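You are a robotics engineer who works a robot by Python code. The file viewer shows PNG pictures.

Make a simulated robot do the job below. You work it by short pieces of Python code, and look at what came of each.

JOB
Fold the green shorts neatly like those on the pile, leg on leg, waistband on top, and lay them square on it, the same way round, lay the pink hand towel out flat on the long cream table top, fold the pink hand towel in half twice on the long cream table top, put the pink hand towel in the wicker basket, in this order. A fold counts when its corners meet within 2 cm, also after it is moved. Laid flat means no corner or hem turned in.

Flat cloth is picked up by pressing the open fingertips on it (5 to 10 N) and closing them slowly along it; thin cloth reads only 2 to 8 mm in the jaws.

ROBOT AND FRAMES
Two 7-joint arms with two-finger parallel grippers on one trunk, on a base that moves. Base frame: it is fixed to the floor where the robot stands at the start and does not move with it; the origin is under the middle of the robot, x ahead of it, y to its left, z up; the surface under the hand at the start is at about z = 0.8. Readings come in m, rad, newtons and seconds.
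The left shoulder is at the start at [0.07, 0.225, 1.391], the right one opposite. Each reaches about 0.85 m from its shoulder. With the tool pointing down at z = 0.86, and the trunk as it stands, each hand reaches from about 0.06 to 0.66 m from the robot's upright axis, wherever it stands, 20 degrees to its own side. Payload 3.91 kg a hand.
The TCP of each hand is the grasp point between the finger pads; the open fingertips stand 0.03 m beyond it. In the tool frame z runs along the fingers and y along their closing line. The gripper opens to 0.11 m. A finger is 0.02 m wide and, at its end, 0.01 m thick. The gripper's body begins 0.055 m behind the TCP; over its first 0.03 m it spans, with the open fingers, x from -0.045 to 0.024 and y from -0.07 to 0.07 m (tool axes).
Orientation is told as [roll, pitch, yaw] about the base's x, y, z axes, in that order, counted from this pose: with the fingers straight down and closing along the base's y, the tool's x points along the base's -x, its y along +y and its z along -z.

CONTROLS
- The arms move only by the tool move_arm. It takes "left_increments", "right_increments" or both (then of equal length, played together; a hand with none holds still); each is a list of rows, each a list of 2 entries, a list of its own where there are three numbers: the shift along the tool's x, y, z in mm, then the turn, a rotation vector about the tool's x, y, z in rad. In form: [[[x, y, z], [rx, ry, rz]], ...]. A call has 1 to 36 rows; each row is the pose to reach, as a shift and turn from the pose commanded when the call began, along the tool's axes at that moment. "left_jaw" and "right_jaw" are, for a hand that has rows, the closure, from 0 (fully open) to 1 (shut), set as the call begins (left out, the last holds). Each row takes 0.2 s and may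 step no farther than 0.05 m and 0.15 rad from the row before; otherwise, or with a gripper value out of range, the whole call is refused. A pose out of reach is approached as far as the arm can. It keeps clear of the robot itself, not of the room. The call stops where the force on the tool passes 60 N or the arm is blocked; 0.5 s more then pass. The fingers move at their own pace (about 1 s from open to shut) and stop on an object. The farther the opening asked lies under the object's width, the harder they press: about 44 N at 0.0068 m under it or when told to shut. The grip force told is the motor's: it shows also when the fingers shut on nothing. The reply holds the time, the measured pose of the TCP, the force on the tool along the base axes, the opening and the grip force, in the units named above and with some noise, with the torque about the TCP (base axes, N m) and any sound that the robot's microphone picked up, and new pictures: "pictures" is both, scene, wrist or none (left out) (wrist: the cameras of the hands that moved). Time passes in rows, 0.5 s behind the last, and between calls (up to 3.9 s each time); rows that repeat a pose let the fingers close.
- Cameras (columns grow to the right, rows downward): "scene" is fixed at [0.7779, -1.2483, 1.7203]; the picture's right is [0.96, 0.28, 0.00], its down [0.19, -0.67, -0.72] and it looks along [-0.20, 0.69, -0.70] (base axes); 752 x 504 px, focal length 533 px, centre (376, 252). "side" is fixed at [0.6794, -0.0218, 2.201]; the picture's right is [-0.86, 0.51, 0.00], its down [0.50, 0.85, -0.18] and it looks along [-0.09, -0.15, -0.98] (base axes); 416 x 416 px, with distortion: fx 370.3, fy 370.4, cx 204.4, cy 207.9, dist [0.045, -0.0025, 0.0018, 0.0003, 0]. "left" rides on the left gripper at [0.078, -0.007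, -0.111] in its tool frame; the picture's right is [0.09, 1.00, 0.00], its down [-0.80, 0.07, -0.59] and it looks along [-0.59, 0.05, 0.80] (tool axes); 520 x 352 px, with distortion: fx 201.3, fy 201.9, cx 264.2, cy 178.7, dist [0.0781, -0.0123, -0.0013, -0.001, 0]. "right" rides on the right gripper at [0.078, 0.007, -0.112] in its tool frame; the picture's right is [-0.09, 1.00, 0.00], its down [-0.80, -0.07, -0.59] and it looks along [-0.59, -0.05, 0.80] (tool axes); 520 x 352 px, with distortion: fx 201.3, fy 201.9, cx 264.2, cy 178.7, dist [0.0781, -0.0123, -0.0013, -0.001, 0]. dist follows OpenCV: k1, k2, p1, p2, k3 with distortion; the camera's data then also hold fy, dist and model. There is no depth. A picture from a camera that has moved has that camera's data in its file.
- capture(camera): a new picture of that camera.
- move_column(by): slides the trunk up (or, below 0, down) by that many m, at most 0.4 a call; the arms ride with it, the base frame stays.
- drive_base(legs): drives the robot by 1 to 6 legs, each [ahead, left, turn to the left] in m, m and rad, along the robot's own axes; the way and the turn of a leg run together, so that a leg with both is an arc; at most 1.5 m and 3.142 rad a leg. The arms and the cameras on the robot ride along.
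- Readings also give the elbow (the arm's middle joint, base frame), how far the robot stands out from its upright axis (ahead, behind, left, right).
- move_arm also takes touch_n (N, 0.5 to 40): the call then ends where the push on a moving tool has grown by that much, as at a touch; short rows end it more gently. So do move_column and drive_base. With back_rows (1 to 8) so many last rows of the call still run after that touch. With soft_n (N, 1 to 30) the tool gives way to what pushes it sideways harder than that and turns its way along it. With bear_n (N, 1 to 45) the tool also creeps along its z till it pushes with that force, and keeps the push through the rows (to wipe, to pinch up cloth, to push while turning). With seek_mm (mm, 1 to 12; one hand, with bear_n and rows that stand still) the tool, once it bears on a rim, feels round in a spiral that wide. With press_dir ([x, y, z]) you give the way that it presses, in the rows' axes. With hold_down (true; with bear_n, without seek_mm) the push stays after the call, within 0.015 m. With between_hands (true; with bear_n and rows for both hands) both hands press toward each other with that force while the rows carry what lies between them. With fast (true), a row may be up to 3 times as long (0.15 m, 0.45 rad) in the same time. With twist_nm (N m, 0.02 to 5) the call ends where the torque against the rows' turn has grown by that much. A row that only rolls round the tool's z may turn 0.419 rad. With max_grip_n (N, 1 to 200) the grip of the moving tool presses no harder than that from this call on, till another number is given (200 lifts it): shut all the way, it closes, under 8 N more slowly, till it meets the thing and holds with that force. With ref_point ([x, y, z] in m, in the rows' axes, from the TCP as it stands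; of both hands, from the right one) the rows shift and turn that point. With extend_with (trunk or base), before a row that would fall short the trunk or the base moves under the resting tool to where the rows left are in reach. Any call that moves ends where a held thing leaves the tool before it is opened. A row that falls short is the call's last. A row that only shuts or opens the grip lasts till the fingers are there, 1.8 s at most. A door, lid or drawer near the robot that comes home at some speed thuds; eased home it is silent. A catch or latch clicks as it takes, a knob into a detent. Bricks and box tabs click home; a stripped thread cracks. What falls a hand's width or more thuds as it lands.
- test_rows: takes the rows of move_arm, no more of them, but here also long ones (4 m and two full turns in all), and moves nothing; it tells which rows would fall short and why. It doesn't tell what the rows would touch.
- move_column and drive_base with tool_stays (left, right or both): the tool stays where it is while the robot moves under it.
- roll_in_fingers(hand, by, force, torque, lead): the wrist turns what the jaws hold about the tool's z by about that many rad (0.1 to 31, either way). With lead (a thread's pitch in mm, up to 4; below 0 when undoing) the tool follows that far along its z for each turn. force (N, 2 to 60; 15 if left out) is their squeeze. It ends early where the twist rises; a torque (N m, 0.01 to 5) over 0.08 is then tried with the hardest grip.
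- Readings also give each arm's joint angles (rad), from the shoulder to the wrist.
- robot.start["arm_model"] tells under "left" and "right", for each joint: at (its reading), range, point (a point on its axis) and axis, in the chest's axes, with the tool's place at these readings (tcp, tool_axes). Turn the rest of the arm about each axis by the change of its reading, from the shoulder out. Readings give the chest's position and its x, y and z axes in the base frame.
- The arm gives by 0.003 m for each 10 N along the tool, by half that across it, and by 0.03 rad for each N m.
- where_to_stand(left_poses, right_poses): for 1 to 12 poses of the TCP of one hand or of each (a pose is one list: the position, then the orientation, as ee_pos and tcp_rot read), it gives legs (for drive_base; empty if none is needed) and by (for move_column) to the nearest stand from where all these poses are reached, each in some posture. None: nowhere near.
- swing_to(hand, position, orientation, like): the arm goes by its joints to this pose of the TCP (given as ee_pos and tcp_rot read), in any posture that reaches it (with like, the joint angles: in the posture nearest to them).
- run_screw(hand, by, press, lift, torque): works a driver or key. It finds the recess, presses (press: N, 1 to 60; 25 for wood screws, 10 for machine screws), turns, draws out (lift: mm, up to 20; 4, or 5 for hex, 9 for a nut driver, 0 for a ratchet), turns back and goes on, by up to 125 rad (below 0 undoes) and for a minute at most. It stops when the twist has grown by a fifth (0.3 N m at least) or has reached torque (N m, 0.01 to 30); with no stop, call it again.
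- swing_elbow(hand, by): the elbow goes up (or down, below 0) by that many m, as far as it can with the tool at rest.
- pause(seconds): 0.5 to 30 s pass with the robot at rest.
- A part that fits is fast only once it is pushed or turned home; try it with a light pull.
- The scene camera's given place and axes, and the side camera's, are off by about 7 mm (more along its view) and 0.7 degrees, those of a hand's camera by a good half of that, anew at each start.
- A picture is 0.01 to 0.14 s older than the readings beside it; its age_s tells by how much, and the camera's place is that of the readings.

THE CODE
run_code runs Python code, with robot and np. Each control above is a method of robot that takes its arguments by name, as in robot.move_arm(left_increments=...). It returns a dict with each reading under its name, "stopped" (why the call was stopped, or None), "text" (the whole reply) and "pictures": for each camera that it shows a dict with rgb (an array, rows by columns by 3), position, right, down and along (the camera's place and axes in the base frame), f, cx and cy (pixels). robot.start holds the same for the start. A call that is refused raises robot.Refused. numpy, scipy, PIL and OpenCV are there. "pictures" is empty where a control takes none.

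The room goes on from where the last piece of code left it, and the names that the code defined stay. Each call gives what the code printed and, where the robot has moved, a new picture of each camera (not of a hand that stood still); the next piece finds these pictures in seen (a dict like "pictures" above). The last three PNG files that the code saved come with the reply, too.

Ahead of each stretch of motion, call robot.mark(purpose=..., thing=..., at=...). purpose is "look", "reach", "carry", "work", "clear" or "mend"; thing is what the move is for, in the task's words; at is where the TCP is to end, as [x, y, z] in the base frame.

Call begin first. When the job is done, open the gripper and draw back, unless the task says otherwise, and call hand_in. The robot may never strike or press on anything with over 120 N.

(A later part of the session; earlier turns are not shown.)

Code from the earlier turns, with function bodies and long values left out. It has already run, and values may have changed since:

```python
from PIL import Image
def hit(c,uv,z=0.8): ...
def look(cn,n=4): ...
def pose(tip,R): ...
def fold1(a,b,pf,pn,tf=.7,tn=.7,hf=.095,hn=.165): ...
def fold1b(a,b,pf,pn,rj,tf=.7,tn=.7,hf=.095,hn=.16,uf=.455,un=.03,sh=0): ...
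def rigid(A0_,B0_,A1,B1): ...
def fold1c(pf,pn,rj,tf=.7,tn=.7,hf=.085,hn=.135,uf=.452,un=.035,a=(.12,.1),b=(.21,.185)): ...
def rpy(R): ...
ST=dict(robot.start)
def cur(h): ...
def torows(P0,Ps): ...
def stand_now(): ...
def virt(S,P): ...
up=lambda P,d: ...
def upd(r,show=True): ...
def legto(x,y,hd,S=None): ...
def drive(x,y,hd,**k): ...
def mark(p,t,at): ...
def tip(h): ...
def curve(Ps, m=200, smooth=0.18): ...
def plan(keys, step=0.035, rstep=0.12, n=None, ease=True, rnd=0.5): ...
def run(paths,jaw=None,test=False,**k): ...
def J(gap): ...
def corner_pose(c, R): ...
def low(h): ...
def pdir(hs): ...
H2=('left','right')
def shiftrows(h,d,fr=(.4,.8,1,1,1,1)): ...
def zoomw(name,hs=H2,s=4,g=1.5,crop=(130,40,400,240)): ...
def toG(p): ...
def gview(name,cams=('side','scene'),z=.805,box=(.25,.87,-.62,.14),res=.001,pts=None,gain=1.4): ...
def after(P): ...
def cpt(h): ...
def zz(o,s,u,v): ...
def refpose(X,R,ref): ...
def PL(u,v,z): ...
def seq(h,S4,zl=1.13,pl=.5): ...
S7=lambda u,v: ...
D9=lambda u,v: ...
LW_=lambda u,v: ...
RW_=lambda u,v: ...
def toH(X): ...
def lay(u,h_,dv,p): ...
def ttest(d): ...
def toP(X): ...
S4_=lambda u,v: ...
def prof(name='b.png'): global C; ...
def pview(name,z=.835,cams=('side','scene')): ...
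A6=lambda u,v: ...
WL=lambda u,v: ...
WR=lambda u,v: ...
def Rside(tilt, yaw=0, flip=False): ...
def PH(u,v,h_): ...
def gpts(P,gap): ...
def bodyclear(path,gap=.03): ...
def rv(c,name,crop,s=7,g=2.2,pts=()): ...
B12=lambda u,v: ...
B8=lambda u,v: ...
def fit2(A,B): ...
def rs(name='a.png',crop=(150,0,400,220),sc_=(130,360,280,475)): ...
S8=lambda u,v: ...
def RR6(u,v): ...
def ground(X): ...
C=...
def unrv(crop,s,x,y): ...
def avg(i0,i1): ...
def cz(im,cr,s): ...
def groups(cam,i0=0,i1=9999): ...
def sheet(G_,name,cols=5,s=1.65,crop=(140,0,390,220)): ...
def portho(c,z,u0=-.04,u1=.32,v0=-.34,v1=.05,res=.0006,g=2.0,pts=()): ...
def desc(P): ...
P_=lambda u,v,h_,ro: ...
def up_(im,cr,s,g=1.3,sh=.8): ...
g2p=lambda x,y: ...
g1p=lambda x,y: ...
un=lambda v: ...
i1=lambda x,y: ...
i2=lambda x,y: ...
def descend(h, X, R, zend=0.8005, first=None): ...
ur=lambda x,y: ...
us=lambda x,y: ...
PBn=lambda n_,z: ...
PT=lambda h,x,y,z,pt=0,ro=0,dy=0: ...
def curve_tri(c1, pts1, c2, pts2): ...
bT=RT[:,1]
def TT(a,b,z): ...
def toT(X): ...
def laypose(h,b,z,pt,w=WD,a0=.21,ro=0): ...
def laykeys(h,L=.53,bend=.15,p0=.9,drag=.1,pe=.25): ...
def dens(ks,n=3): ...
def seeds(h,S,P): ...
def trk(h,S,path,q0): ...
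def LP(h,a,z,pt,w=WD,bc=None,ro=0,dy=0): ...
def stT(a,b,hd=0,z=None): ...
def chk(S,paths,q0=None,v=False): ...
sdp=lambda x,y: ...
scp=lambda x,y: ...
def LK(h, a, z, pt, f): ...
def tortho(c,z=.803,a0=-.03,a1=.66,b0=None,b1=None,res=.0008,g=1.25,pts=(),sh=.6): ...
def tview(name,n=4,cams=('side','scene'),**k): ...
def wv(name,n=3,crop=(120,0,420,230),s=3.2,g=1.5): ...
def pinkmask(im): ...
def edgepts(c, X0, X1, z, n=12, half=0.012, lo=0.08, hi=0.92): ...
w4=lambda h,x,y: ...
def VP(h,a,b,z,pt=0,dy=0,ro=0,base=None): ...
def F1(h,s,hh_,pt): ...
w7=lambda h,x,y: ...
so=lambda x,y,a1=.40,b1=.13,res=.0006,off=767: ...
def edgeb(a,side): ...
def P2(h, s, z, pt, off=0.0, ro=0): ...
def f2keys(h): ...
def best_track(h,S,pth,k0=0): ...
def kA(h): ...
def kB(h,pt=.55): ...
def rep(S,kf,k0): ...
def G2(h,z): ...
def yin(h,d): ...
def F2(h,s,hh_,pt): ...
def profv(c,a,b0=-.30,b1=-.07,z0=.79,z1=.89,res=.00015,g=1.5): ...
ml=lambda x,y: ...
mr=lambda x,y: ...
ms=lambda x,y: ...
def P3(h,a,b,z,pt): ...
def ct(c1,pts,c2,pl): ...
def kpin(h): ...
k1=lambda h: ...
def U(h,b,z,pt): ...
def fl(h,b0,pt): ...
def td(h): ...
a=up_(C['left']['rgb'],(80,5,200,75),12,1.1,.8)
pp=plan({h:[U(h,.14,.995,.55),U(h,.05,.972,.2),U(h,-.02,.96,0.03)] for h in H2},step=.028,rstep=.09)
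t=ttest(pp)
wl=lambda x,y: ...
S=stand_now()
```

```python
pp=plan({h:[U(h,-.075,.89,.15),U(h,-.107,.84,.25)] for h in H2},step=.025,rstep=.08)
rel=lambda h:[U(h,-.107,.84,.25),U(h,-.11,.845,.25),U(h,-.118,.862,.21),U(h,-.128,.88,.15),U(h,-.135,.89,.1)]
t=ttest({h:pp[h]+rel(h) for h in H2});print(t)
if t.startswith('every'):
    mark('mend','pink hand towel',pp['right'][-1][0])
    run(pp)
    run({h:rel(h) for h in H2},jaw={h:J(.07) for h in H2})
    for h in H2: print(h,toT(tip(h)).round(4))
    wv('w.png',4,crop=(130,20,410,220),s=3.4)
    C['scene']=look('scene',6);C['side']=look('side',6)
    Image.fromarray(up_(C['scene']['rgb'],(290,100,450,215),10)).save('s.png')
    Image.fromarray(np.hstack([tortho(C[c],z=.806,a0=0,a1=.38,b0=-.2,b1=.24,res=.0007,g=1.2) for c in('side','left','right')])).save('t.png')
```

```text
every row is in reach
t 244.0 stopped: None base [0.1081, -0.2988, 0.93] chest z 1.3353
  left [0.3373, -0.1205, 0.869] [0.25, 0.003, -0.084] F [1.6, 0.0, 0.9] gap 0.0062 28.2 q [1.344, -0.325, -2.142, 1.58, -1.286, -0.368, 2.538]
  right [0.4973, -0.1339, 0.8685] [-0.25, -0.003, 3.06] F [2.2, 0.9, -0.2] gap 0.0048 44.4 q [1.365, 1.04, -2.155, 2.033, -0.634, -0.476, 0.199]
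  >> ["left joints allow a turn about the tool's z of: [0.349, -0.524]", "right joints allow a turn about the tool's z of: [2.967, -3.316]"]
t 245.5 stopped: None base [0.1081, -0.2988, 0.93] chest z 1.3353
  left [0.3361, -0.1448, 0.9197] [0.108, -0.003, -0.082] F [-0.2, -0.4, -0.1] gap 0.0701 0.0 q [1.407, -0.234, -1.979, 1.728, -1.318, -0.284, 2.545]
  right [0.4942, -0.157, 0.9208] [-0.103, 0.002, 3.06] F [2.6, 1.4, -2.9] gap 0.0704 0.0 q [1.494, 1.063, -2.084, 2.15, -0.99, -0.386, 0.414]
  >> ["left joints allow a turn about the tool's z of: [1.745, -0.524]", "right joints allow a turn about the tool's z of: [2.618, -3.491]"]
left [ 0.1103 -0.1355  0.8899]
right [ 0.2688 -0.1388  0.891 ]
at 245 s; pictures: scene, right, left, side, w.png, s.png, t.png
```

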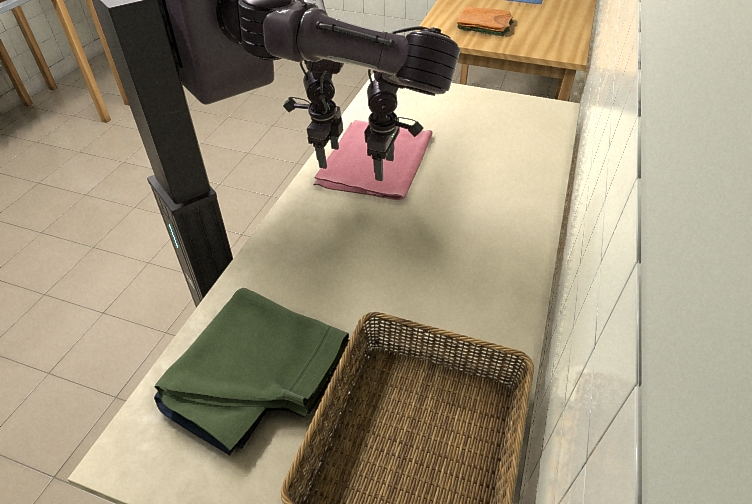

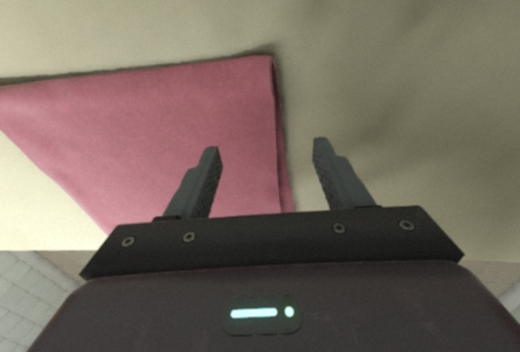

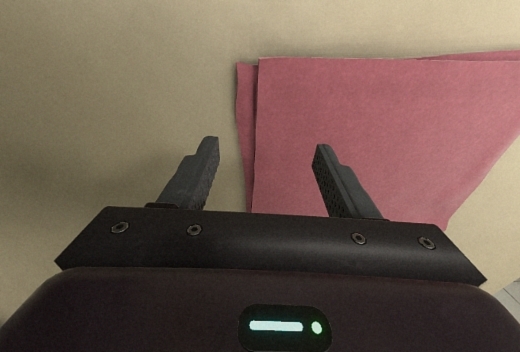

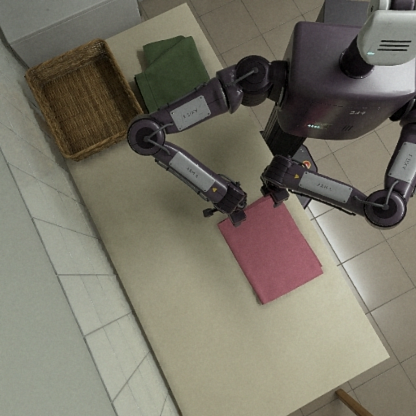

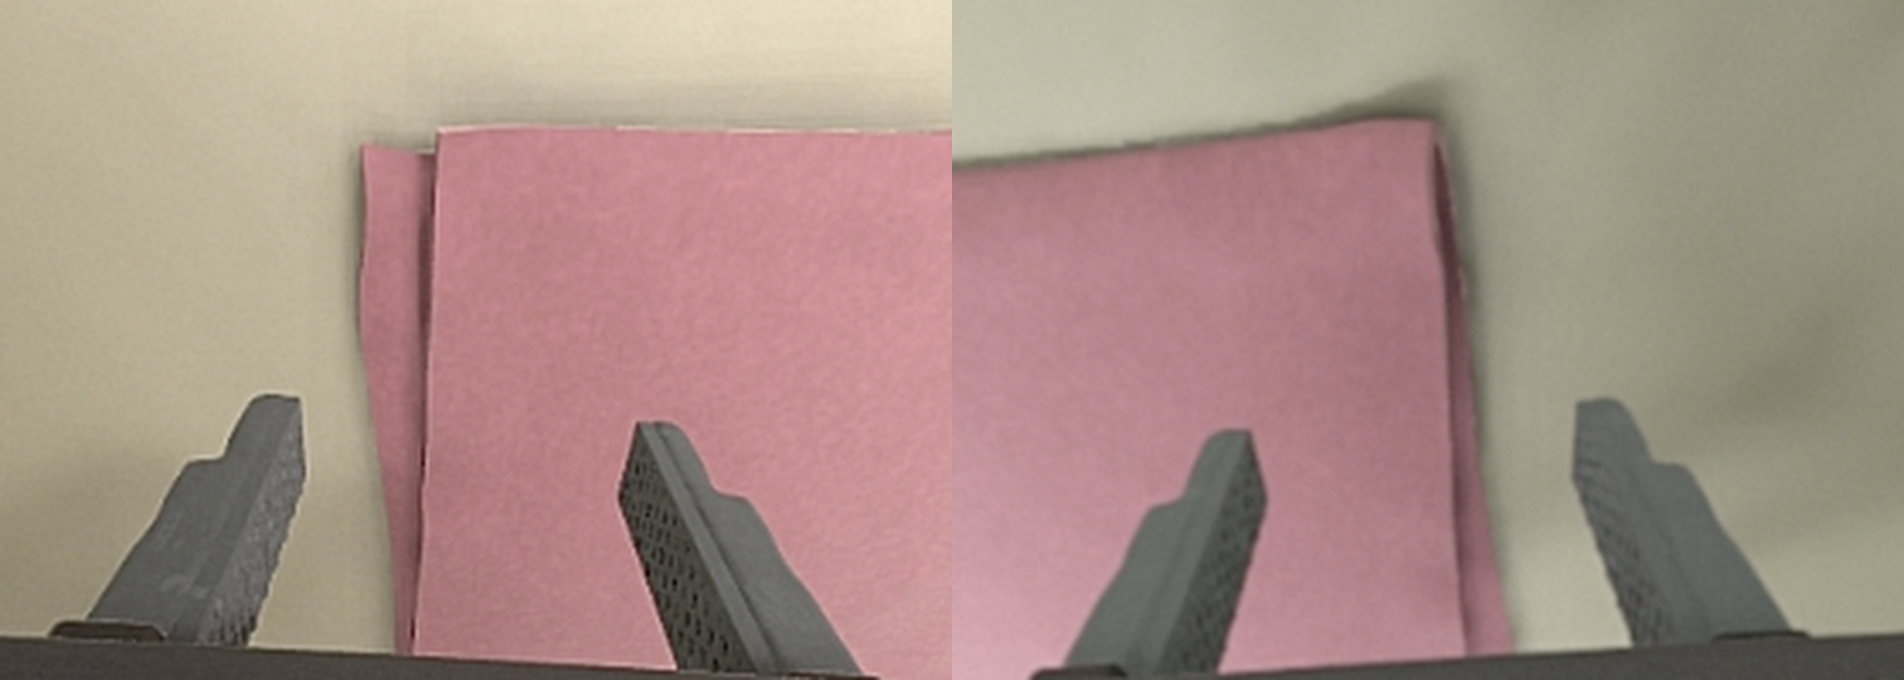

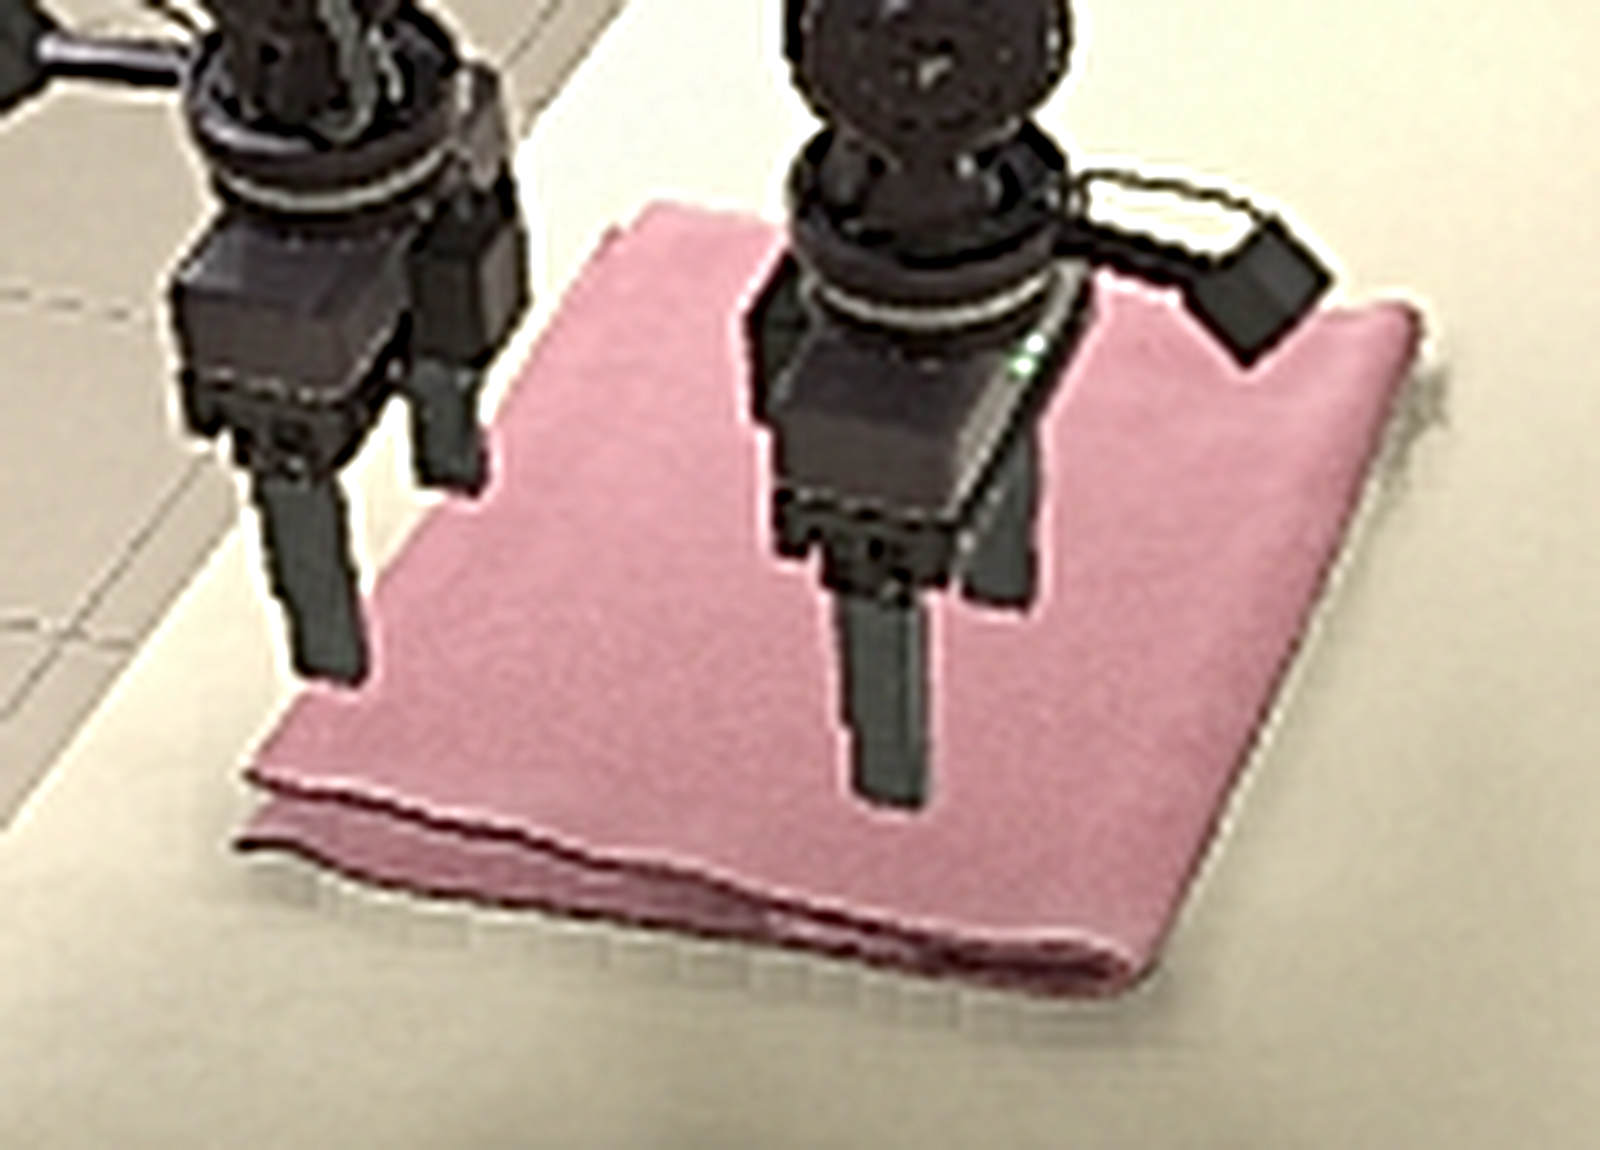

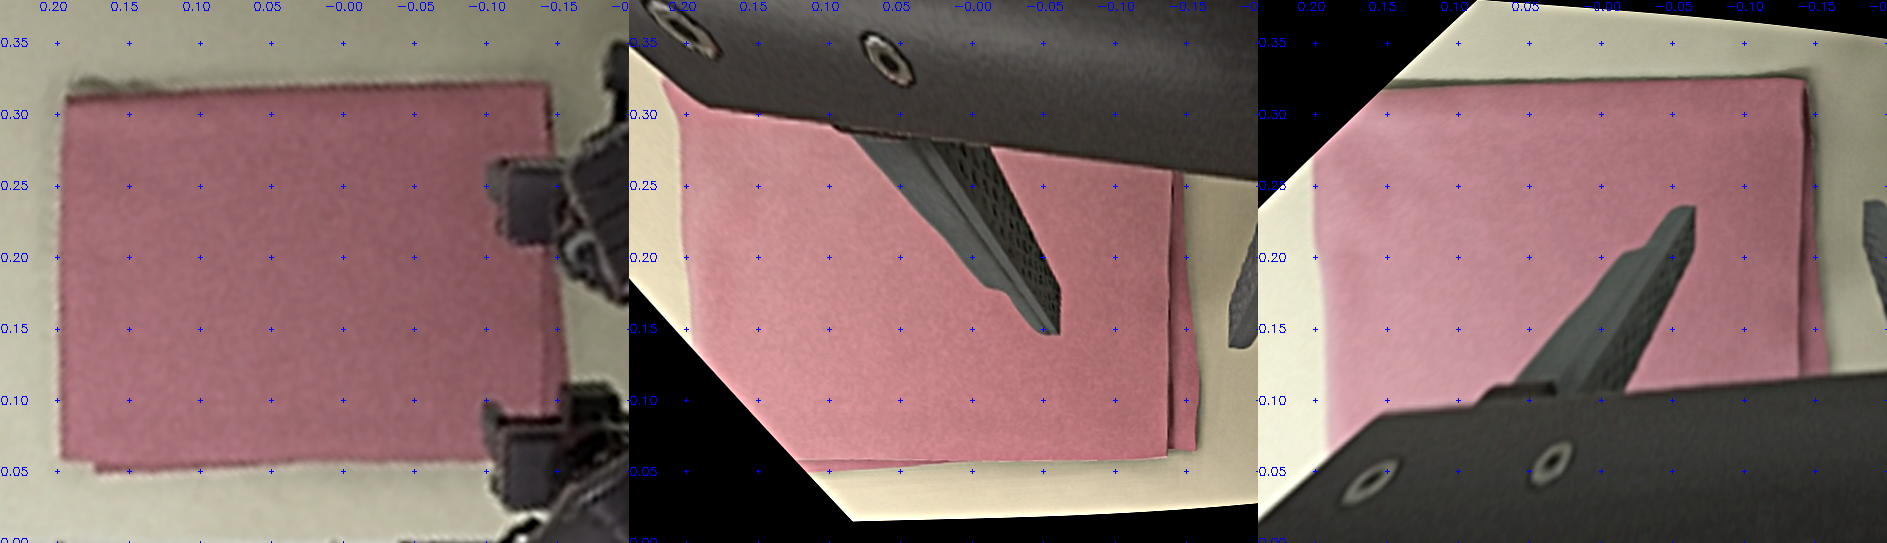

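```python
m10=lambda x,y:np.array([290+(x+.5)/10-.5,100+(y+.5)/10-.5])
plA=[m10(*p) for p in[(245,775),(320,793),(400,808),(500,830),(600,858),(700,880),(780,905),(900,935),(1000,948),(1090,945)]]
plD=[m10(*p) for p in[(235,848),(280,848),(330,868),(400,888),(550,908),(700,930),(850,955),(1000,988),(1100,995)]]
print('A',ct(C['left'],[w7('left',*p) for p in[(437,131),(434,200),(431,300),(428,420),(422,550),(416,640)]],C['scene'],plA))
print('D',ct(C['left'],[w7('left',*p) for p in[(363,145),(365,200),(361,290),(372,400),(388,520),(395,640)]],C['scene'],plD))
print('A',ct(C['right'],[w7('right',*p) for p in[(1433,150),(1442,280),(1450,420),(1462,630)]],C['scene'],plA))
print('D',ct(C['right'],[w7('right',*p) for p in[(1450,170),(1468,290),(1485,430),(1508,630)]],C['scene'],plD))
Image.fromarray(np.hstack([tortho(C[c],z=z,a0=0.02,a1=.2,b0=.08,b1=.24,res=.00025,g=1.2) for c,z in(('side',.806),('right',.807),('scene',.806))])).save('t.png')
```

```text
A [[0.0602, -0.137, 0.8121], [0.0758, -0.1374, 0.8128], [0.1022, -0.1374, 0.8133], [0.1415, -0.1372, 0.8131], [0.1977, -0.1376, 0.8113], [0.2484, -0.1388, 0.809]]
D [[0.0655, -0.1562, 0.8023], [0.078, -0.1561, 0.8055], [0.1029, -0.1581, 0.8038], [0.1392, -0.1556, 0.803], [0.1884, -0.1505, 0.804], [0.2514, -0.1477, 0.8055]]
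A [[0.3197, -0.1431, 0.8233], [0.2855, -0.1421, 0.8148], [0.2379, -0.1407, 0.8111], [0.1407, -0.1386, 0.8143]]
D [[0.3127, -0.1462, 0.8093], [0.2796, -0.1492, 0.8068], [0.232, -0.1525, 0.8085], [0.1305, -0.1579, 0.804]]
at 245 s; pictures: t.png
```

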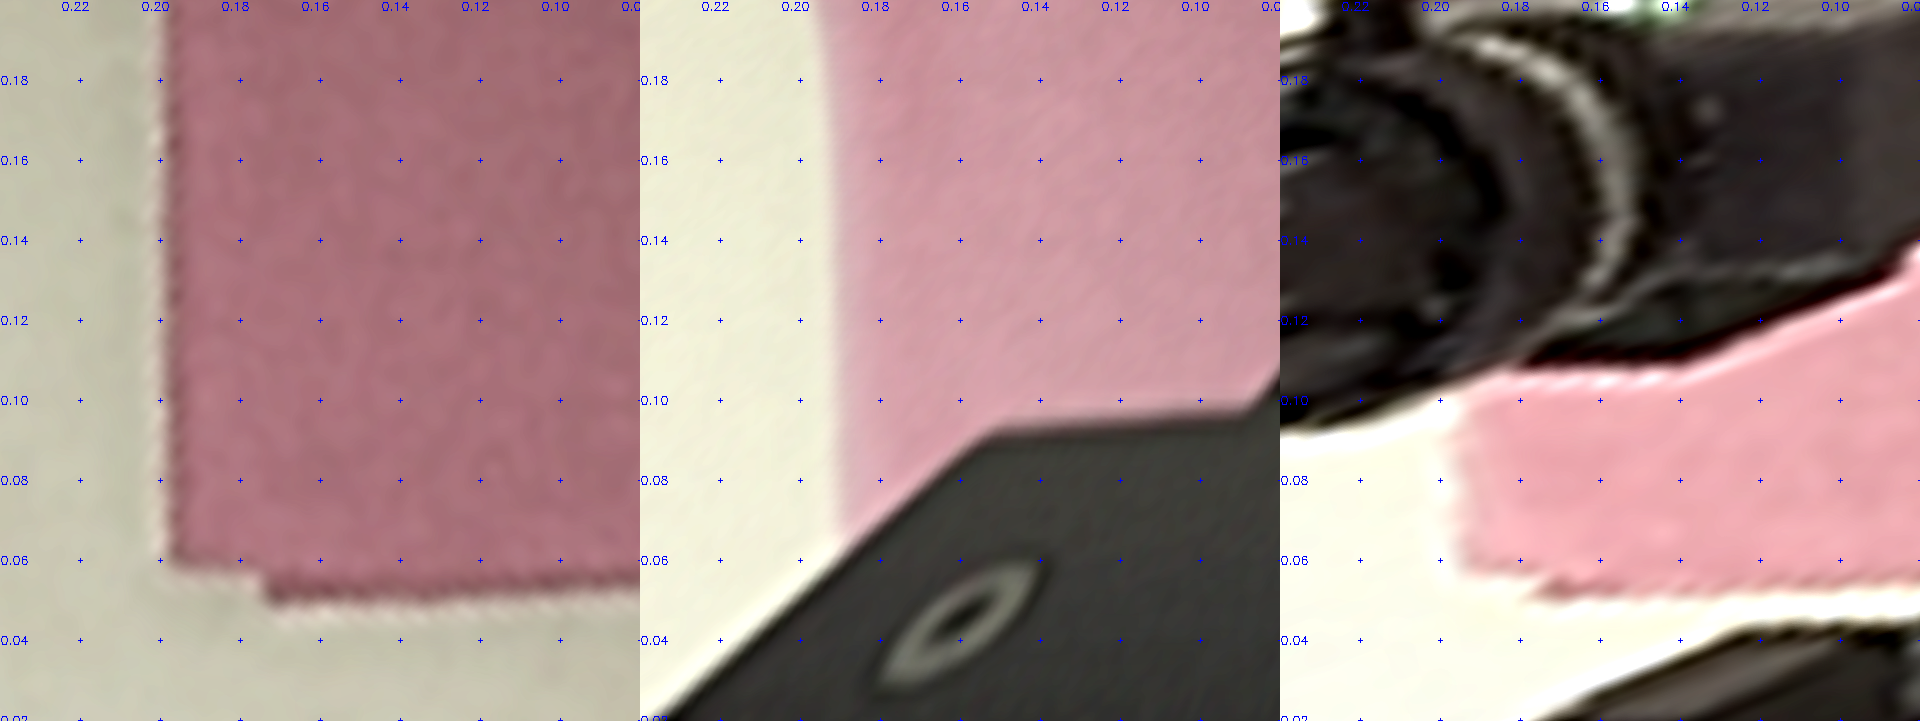

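```python
S=stand_now()
ks={'left':[P3('left',.085,-.01,.895,.05),P3('left',.05,.09,.865,0),P3('left',.046,.105,.835,0)],
    'right':[P3('right',.23,-.137,.895,.05),P3('right',.105,-.13,.865,-.05),P3('right',.088,-.129,.838,-.07)]}
pp=plan(ks,step=.033)
print(ttest(pp),len(pp['left']),chk(S,pp))
ex={'left':[P3('left',.046,.105,.802,0)]*3,'right':[P3('right',.088,-.129,.807,-.07),P3('right',.088,-.115,.807,-.07),P3('right',.092,-.13,.83,.1)]}
print(chk(S,{h:pp[h]+ex[h] for h in H2}),ttest({h:pp[h]+ex[h] for h in H2}))
```

```text
every row is in reach 11 ({'left': 0.0, 'right': 0.0}, array([0.048, 0.036]), {'left': 0.16, 'right': 0.23})
({'left': 0.0, 'right': 0.0}, array([0.048, 0.036]), {'left': 0.16, 'right': 0.23}) every row is in reach
at 245 s; pictures: scene, side
```

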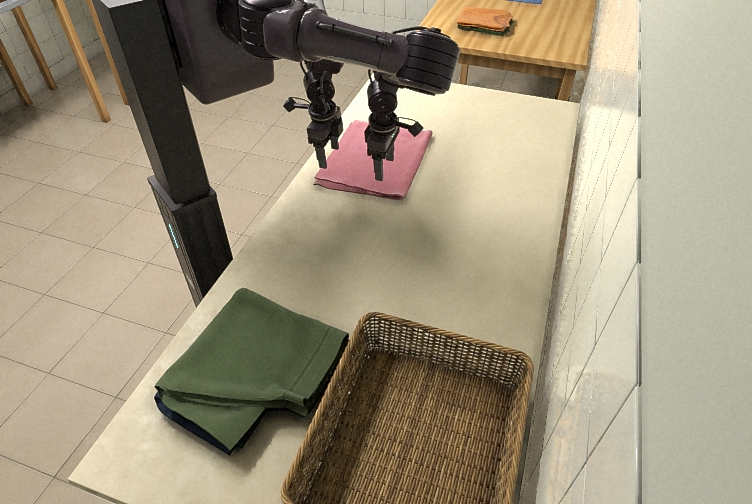

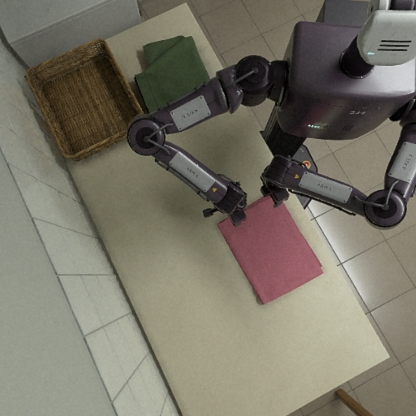

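```python
ks['left'][-1]=P3('left',.046,.105,.822,0);ks['right'][-1]=P3('right',.088,-.129,.83,-.07)
pp=plan(ks,step=.033)
mark('mend','pink hand towel',pp['right'][-1][0])
run(pp,jaw={'left':J(.055),'right':J(.033)})
for h in H2: print(h,toT(tip(h)).round(4))
for h in H2:C[h]=look(h,6)
Image.fromarray(np.hstack([up_(C['left']['rgb'],(150,70,430,230),3.6,1.4,.6),up_(C['right']['rgb'],(170,90,370,250),3.6,1.4,.6)])).save('w.png')
Image.fromarray(tortho(C['left'],z=.805,a0=0.02,a1=.09,b0=.02,b1=.22,res=.00012,g=1.2)).save('t.png')
```

```text
t 248.9 stopped: None base [0.1081, -0.2988, 0.93] chest z 1.3351
  left [0.2858, 0.1029, 0.8511] [-0.002, -0.002, -0.086] F [0.3, -0.7, 0.8] gap 0.0552 0.1 q [1.438, 0.375, -2.155, 1.585, -0.935, -0.133, 1.768]
  right [0.3149, -0.1325, 0.8587] [0.068, 0.005, 3.06] F [1.9, 1.7, 0.6] gap 0.0335 0.1 q [1.236, 0.356, -2.044, 1.957, -1.169, -0.457, 1.014]
  >> ["left joints allow a turn about the tool's z of: [4.887, -1.396]", "right joints allow a turn about the tool's z of: [2.094, -4.189]"]
left [0.0458 0.1056 0.8211]
right [ 0.0883 -0.1297  0.8288]
at 249 s; pictures: scene, right, left, side, w.png, t.png
```

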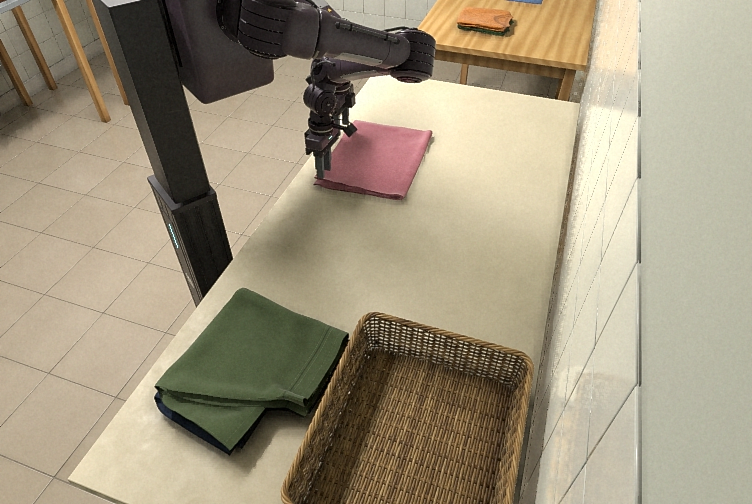

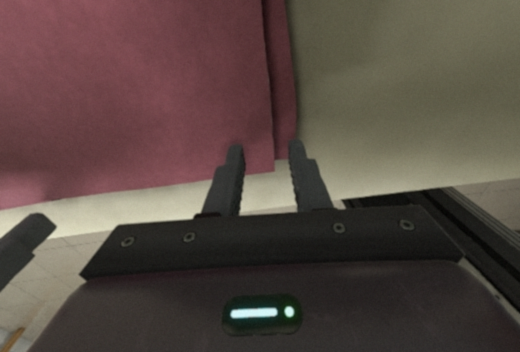

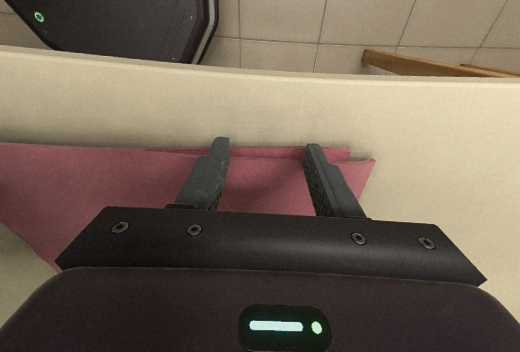

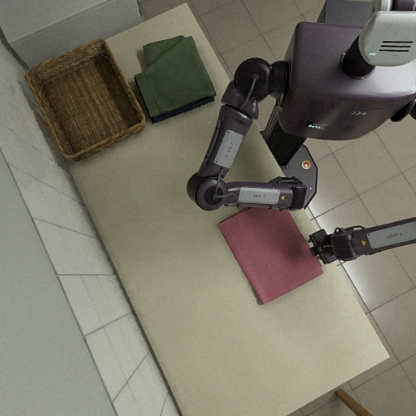

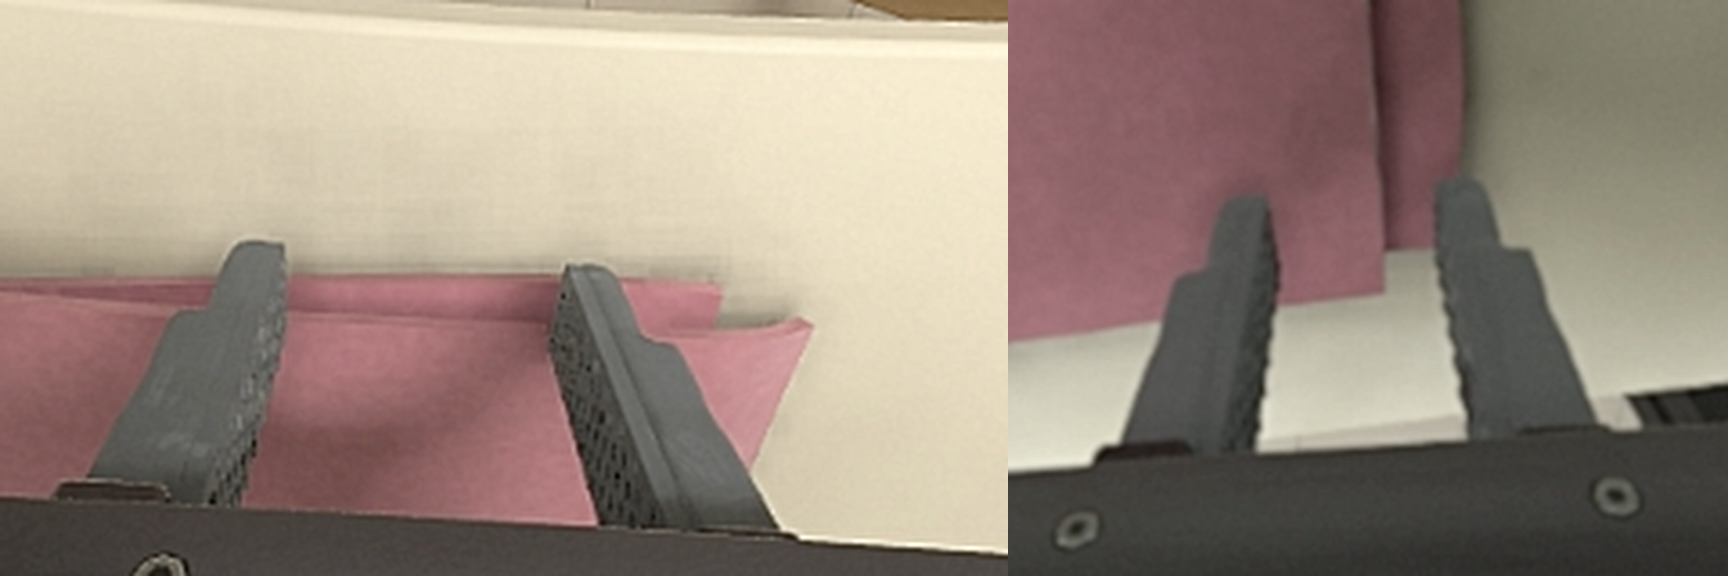

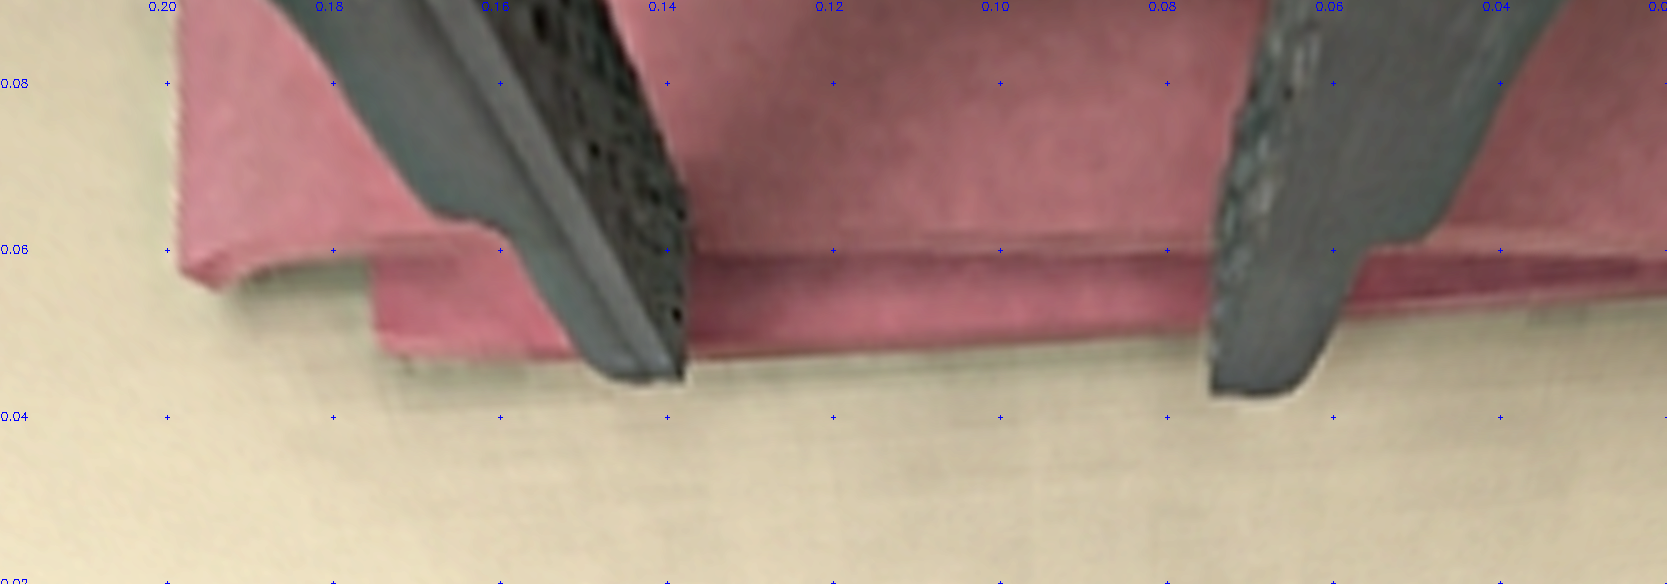

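```python
tl=toT(tip('left'));tr=toT(tip('right'))
pa={'left':shiftrows('left',[0,0,.8012-tl[2]],fr=(.45,.8,.95,1,1)),'right':shiftrows('right',np.array([0,0,.8062-tr[2]])+.0012*bT,fr=(.45,.8,.95,1,1))}
mark('mend','pink hand towel',pa['right'][-1][0])
run(pa)
for h in H2: print(h,toT(tip(h)).round(4),ST[h+'_mean force'])
for h in H2:C[h]=look(h,6)
C['scene']=look('scene',6)
Image.fromarray(np.hstack([up_(C['left']['rgb'],(150,70,430,230),3.6,1.4,.6),up_(C['right']['rgb'],(170,70,370,230),3.6,1.6,.6)])).save('w.png')
Image.fromarray(up_(C['scene']['rgb'],(300,160,370,205),20)).save('s.png')
L0=C['left']
```

```text
t 250.0 stopped: None base [0.1081, -0.2988, 0.93] chest z 1.3353
  left [0.2858, 0.1026, 0.8335] [-0.002, -0.004, -0.086] F [-0.3, -0.1, 4.3] gap 0.0552 0.1 q [1.398, 0.358, -2.164, 1.534, -0.908, -0.143, 1.742]
  right [0.315, -0.1311, 0.8381] [0.063, 0.005, 3.06] F [2.8, -0.3, 6.1] gap 0.0333 0.0 q [1.197, 0.346, -2.065, 1.892, -1.121, -0.478, 0.96]
  >> ["left joints allow a turn about the tool's z of: [4.887, -1.571]", "right joints allow a turn about the tool's z of: [2.269, -4.189]"]
left [0.0459 0.1053 0.8035] [1.51, -0.65, 5.28]
right [ 0.0883 -0.1282  0.8082] [2.01, 1.4, 6.0]
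at 250 s; pictures: scene, right, left, side, w.png, s.png
```

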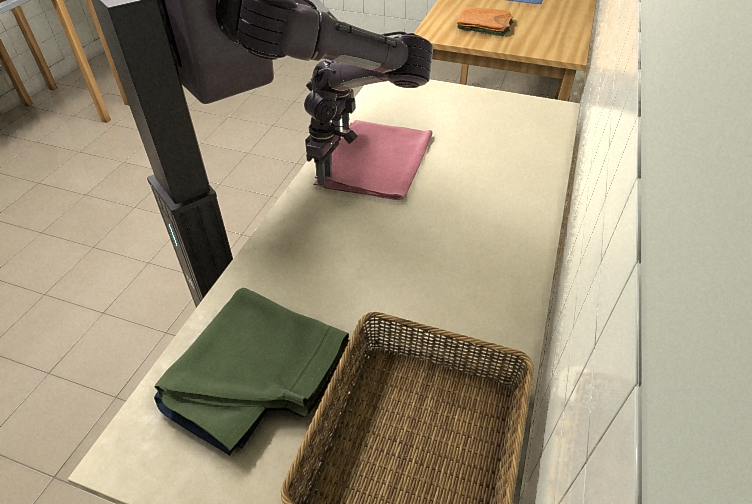

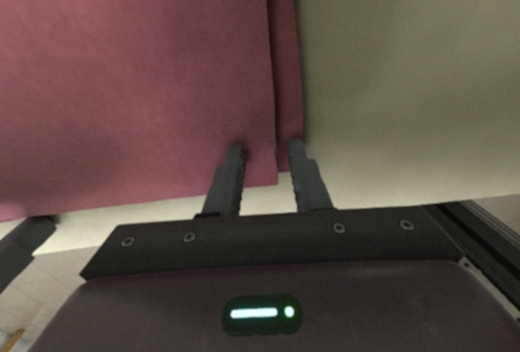

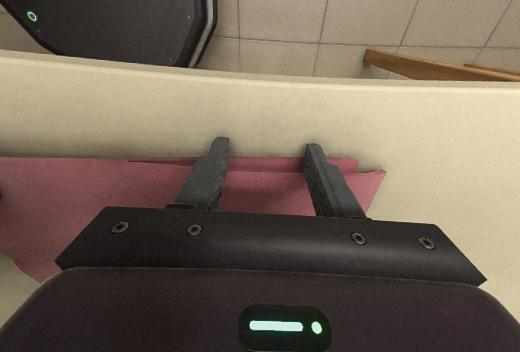

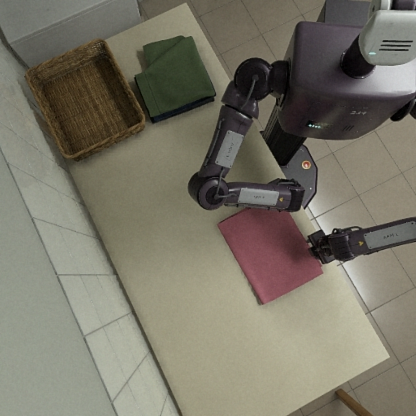

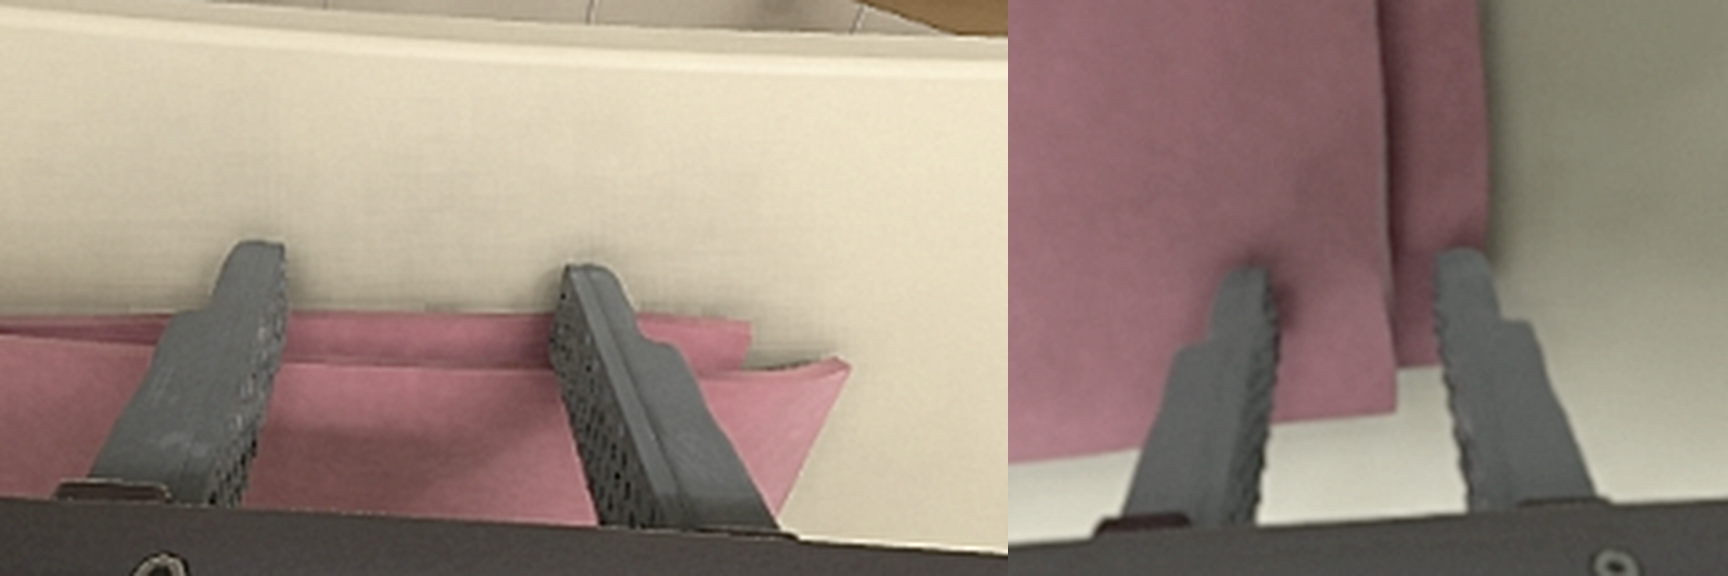

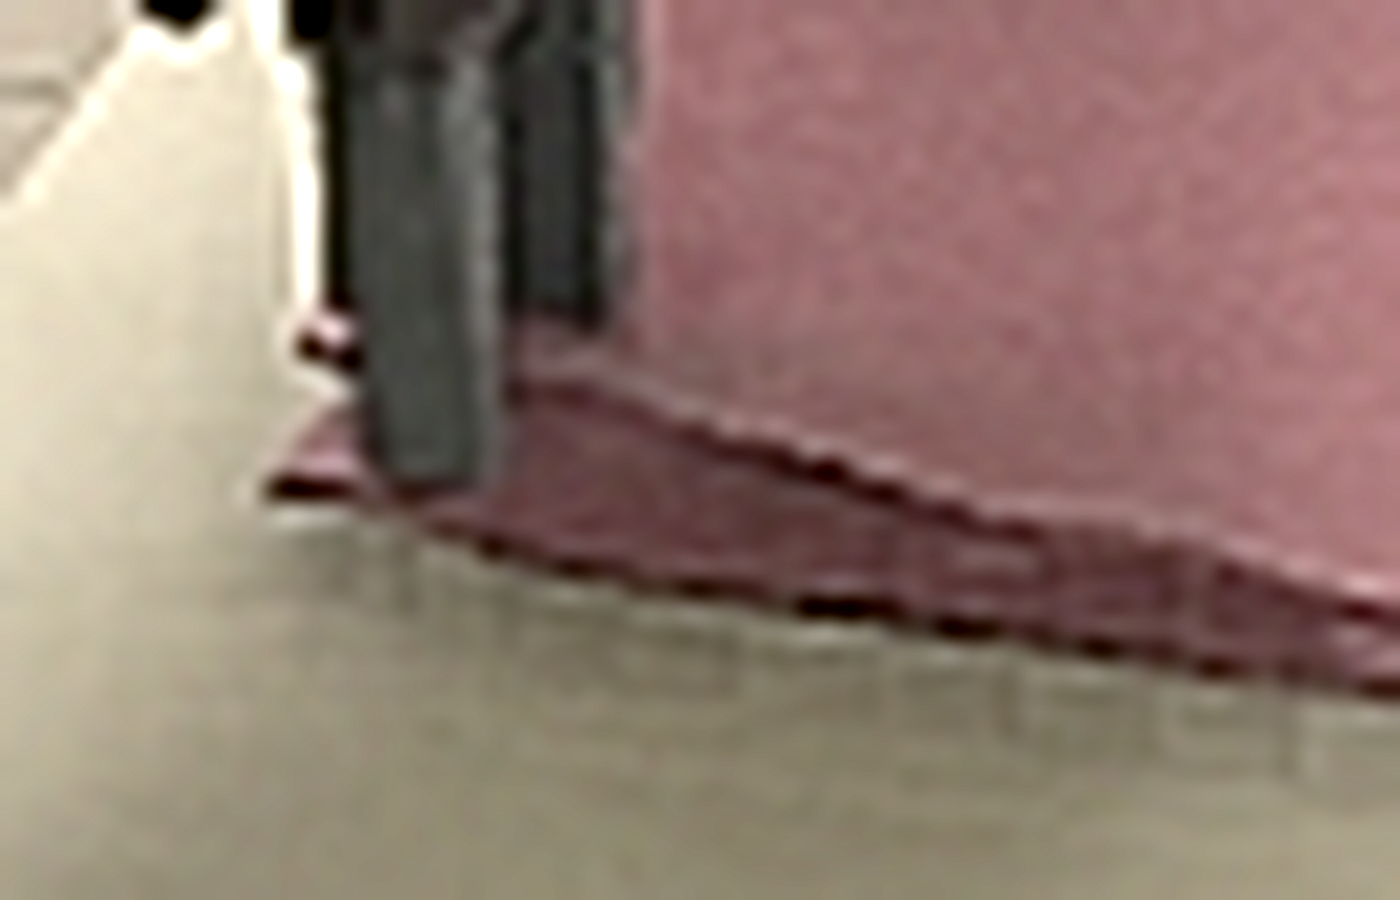

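```python
mark('mend','pink hand towel',cur('right')[0]+.015*bT)
run({'right':shiftrows('right',.015*bT+[0,0,-.0003],fr=(.7,1,1,1))},jaw={'right':1})
print(toT(tip('right')).round(4))
C['right']=look('right',6);C['scene']=look('scene',6)
Image.fromarray(np.hstack([up_(C['right']['rgb'],(170,30,370,230),4.5,1.6,.6),up_(C['scene']['rgb'],(300,160,350,205),20)])).save('s.png')
```

```text
t 251.1 stopped: None base [0.1081, -0.2988, 0.93] chest z 1.3363
  left [0.2858, 0.1027, 0.8335] [-0.002, -0.004, -0.086] F [0.0, -0.7, 5.0] gap 0.0552 0.1 q [1.396, 0.356, -2.164, 1.532, -0.904, -0.141, 1.74]
  right [0.3155, -0.1151, 0.8377] [0.068, 0.0, 3.061] F [3.1, -0.5, 3.5] gap 0.0039 19.6 q [1.211, 0.316, -2.059, 1.845, -1.114, -0.436, 0.941]
  >> ["right joints allow a turn about the tool's z of: [2.269, -4.189]"]
[ 0.0878 -0.1123  0.8078]
at 251 s; pictures: scene, right, side, s.png
```

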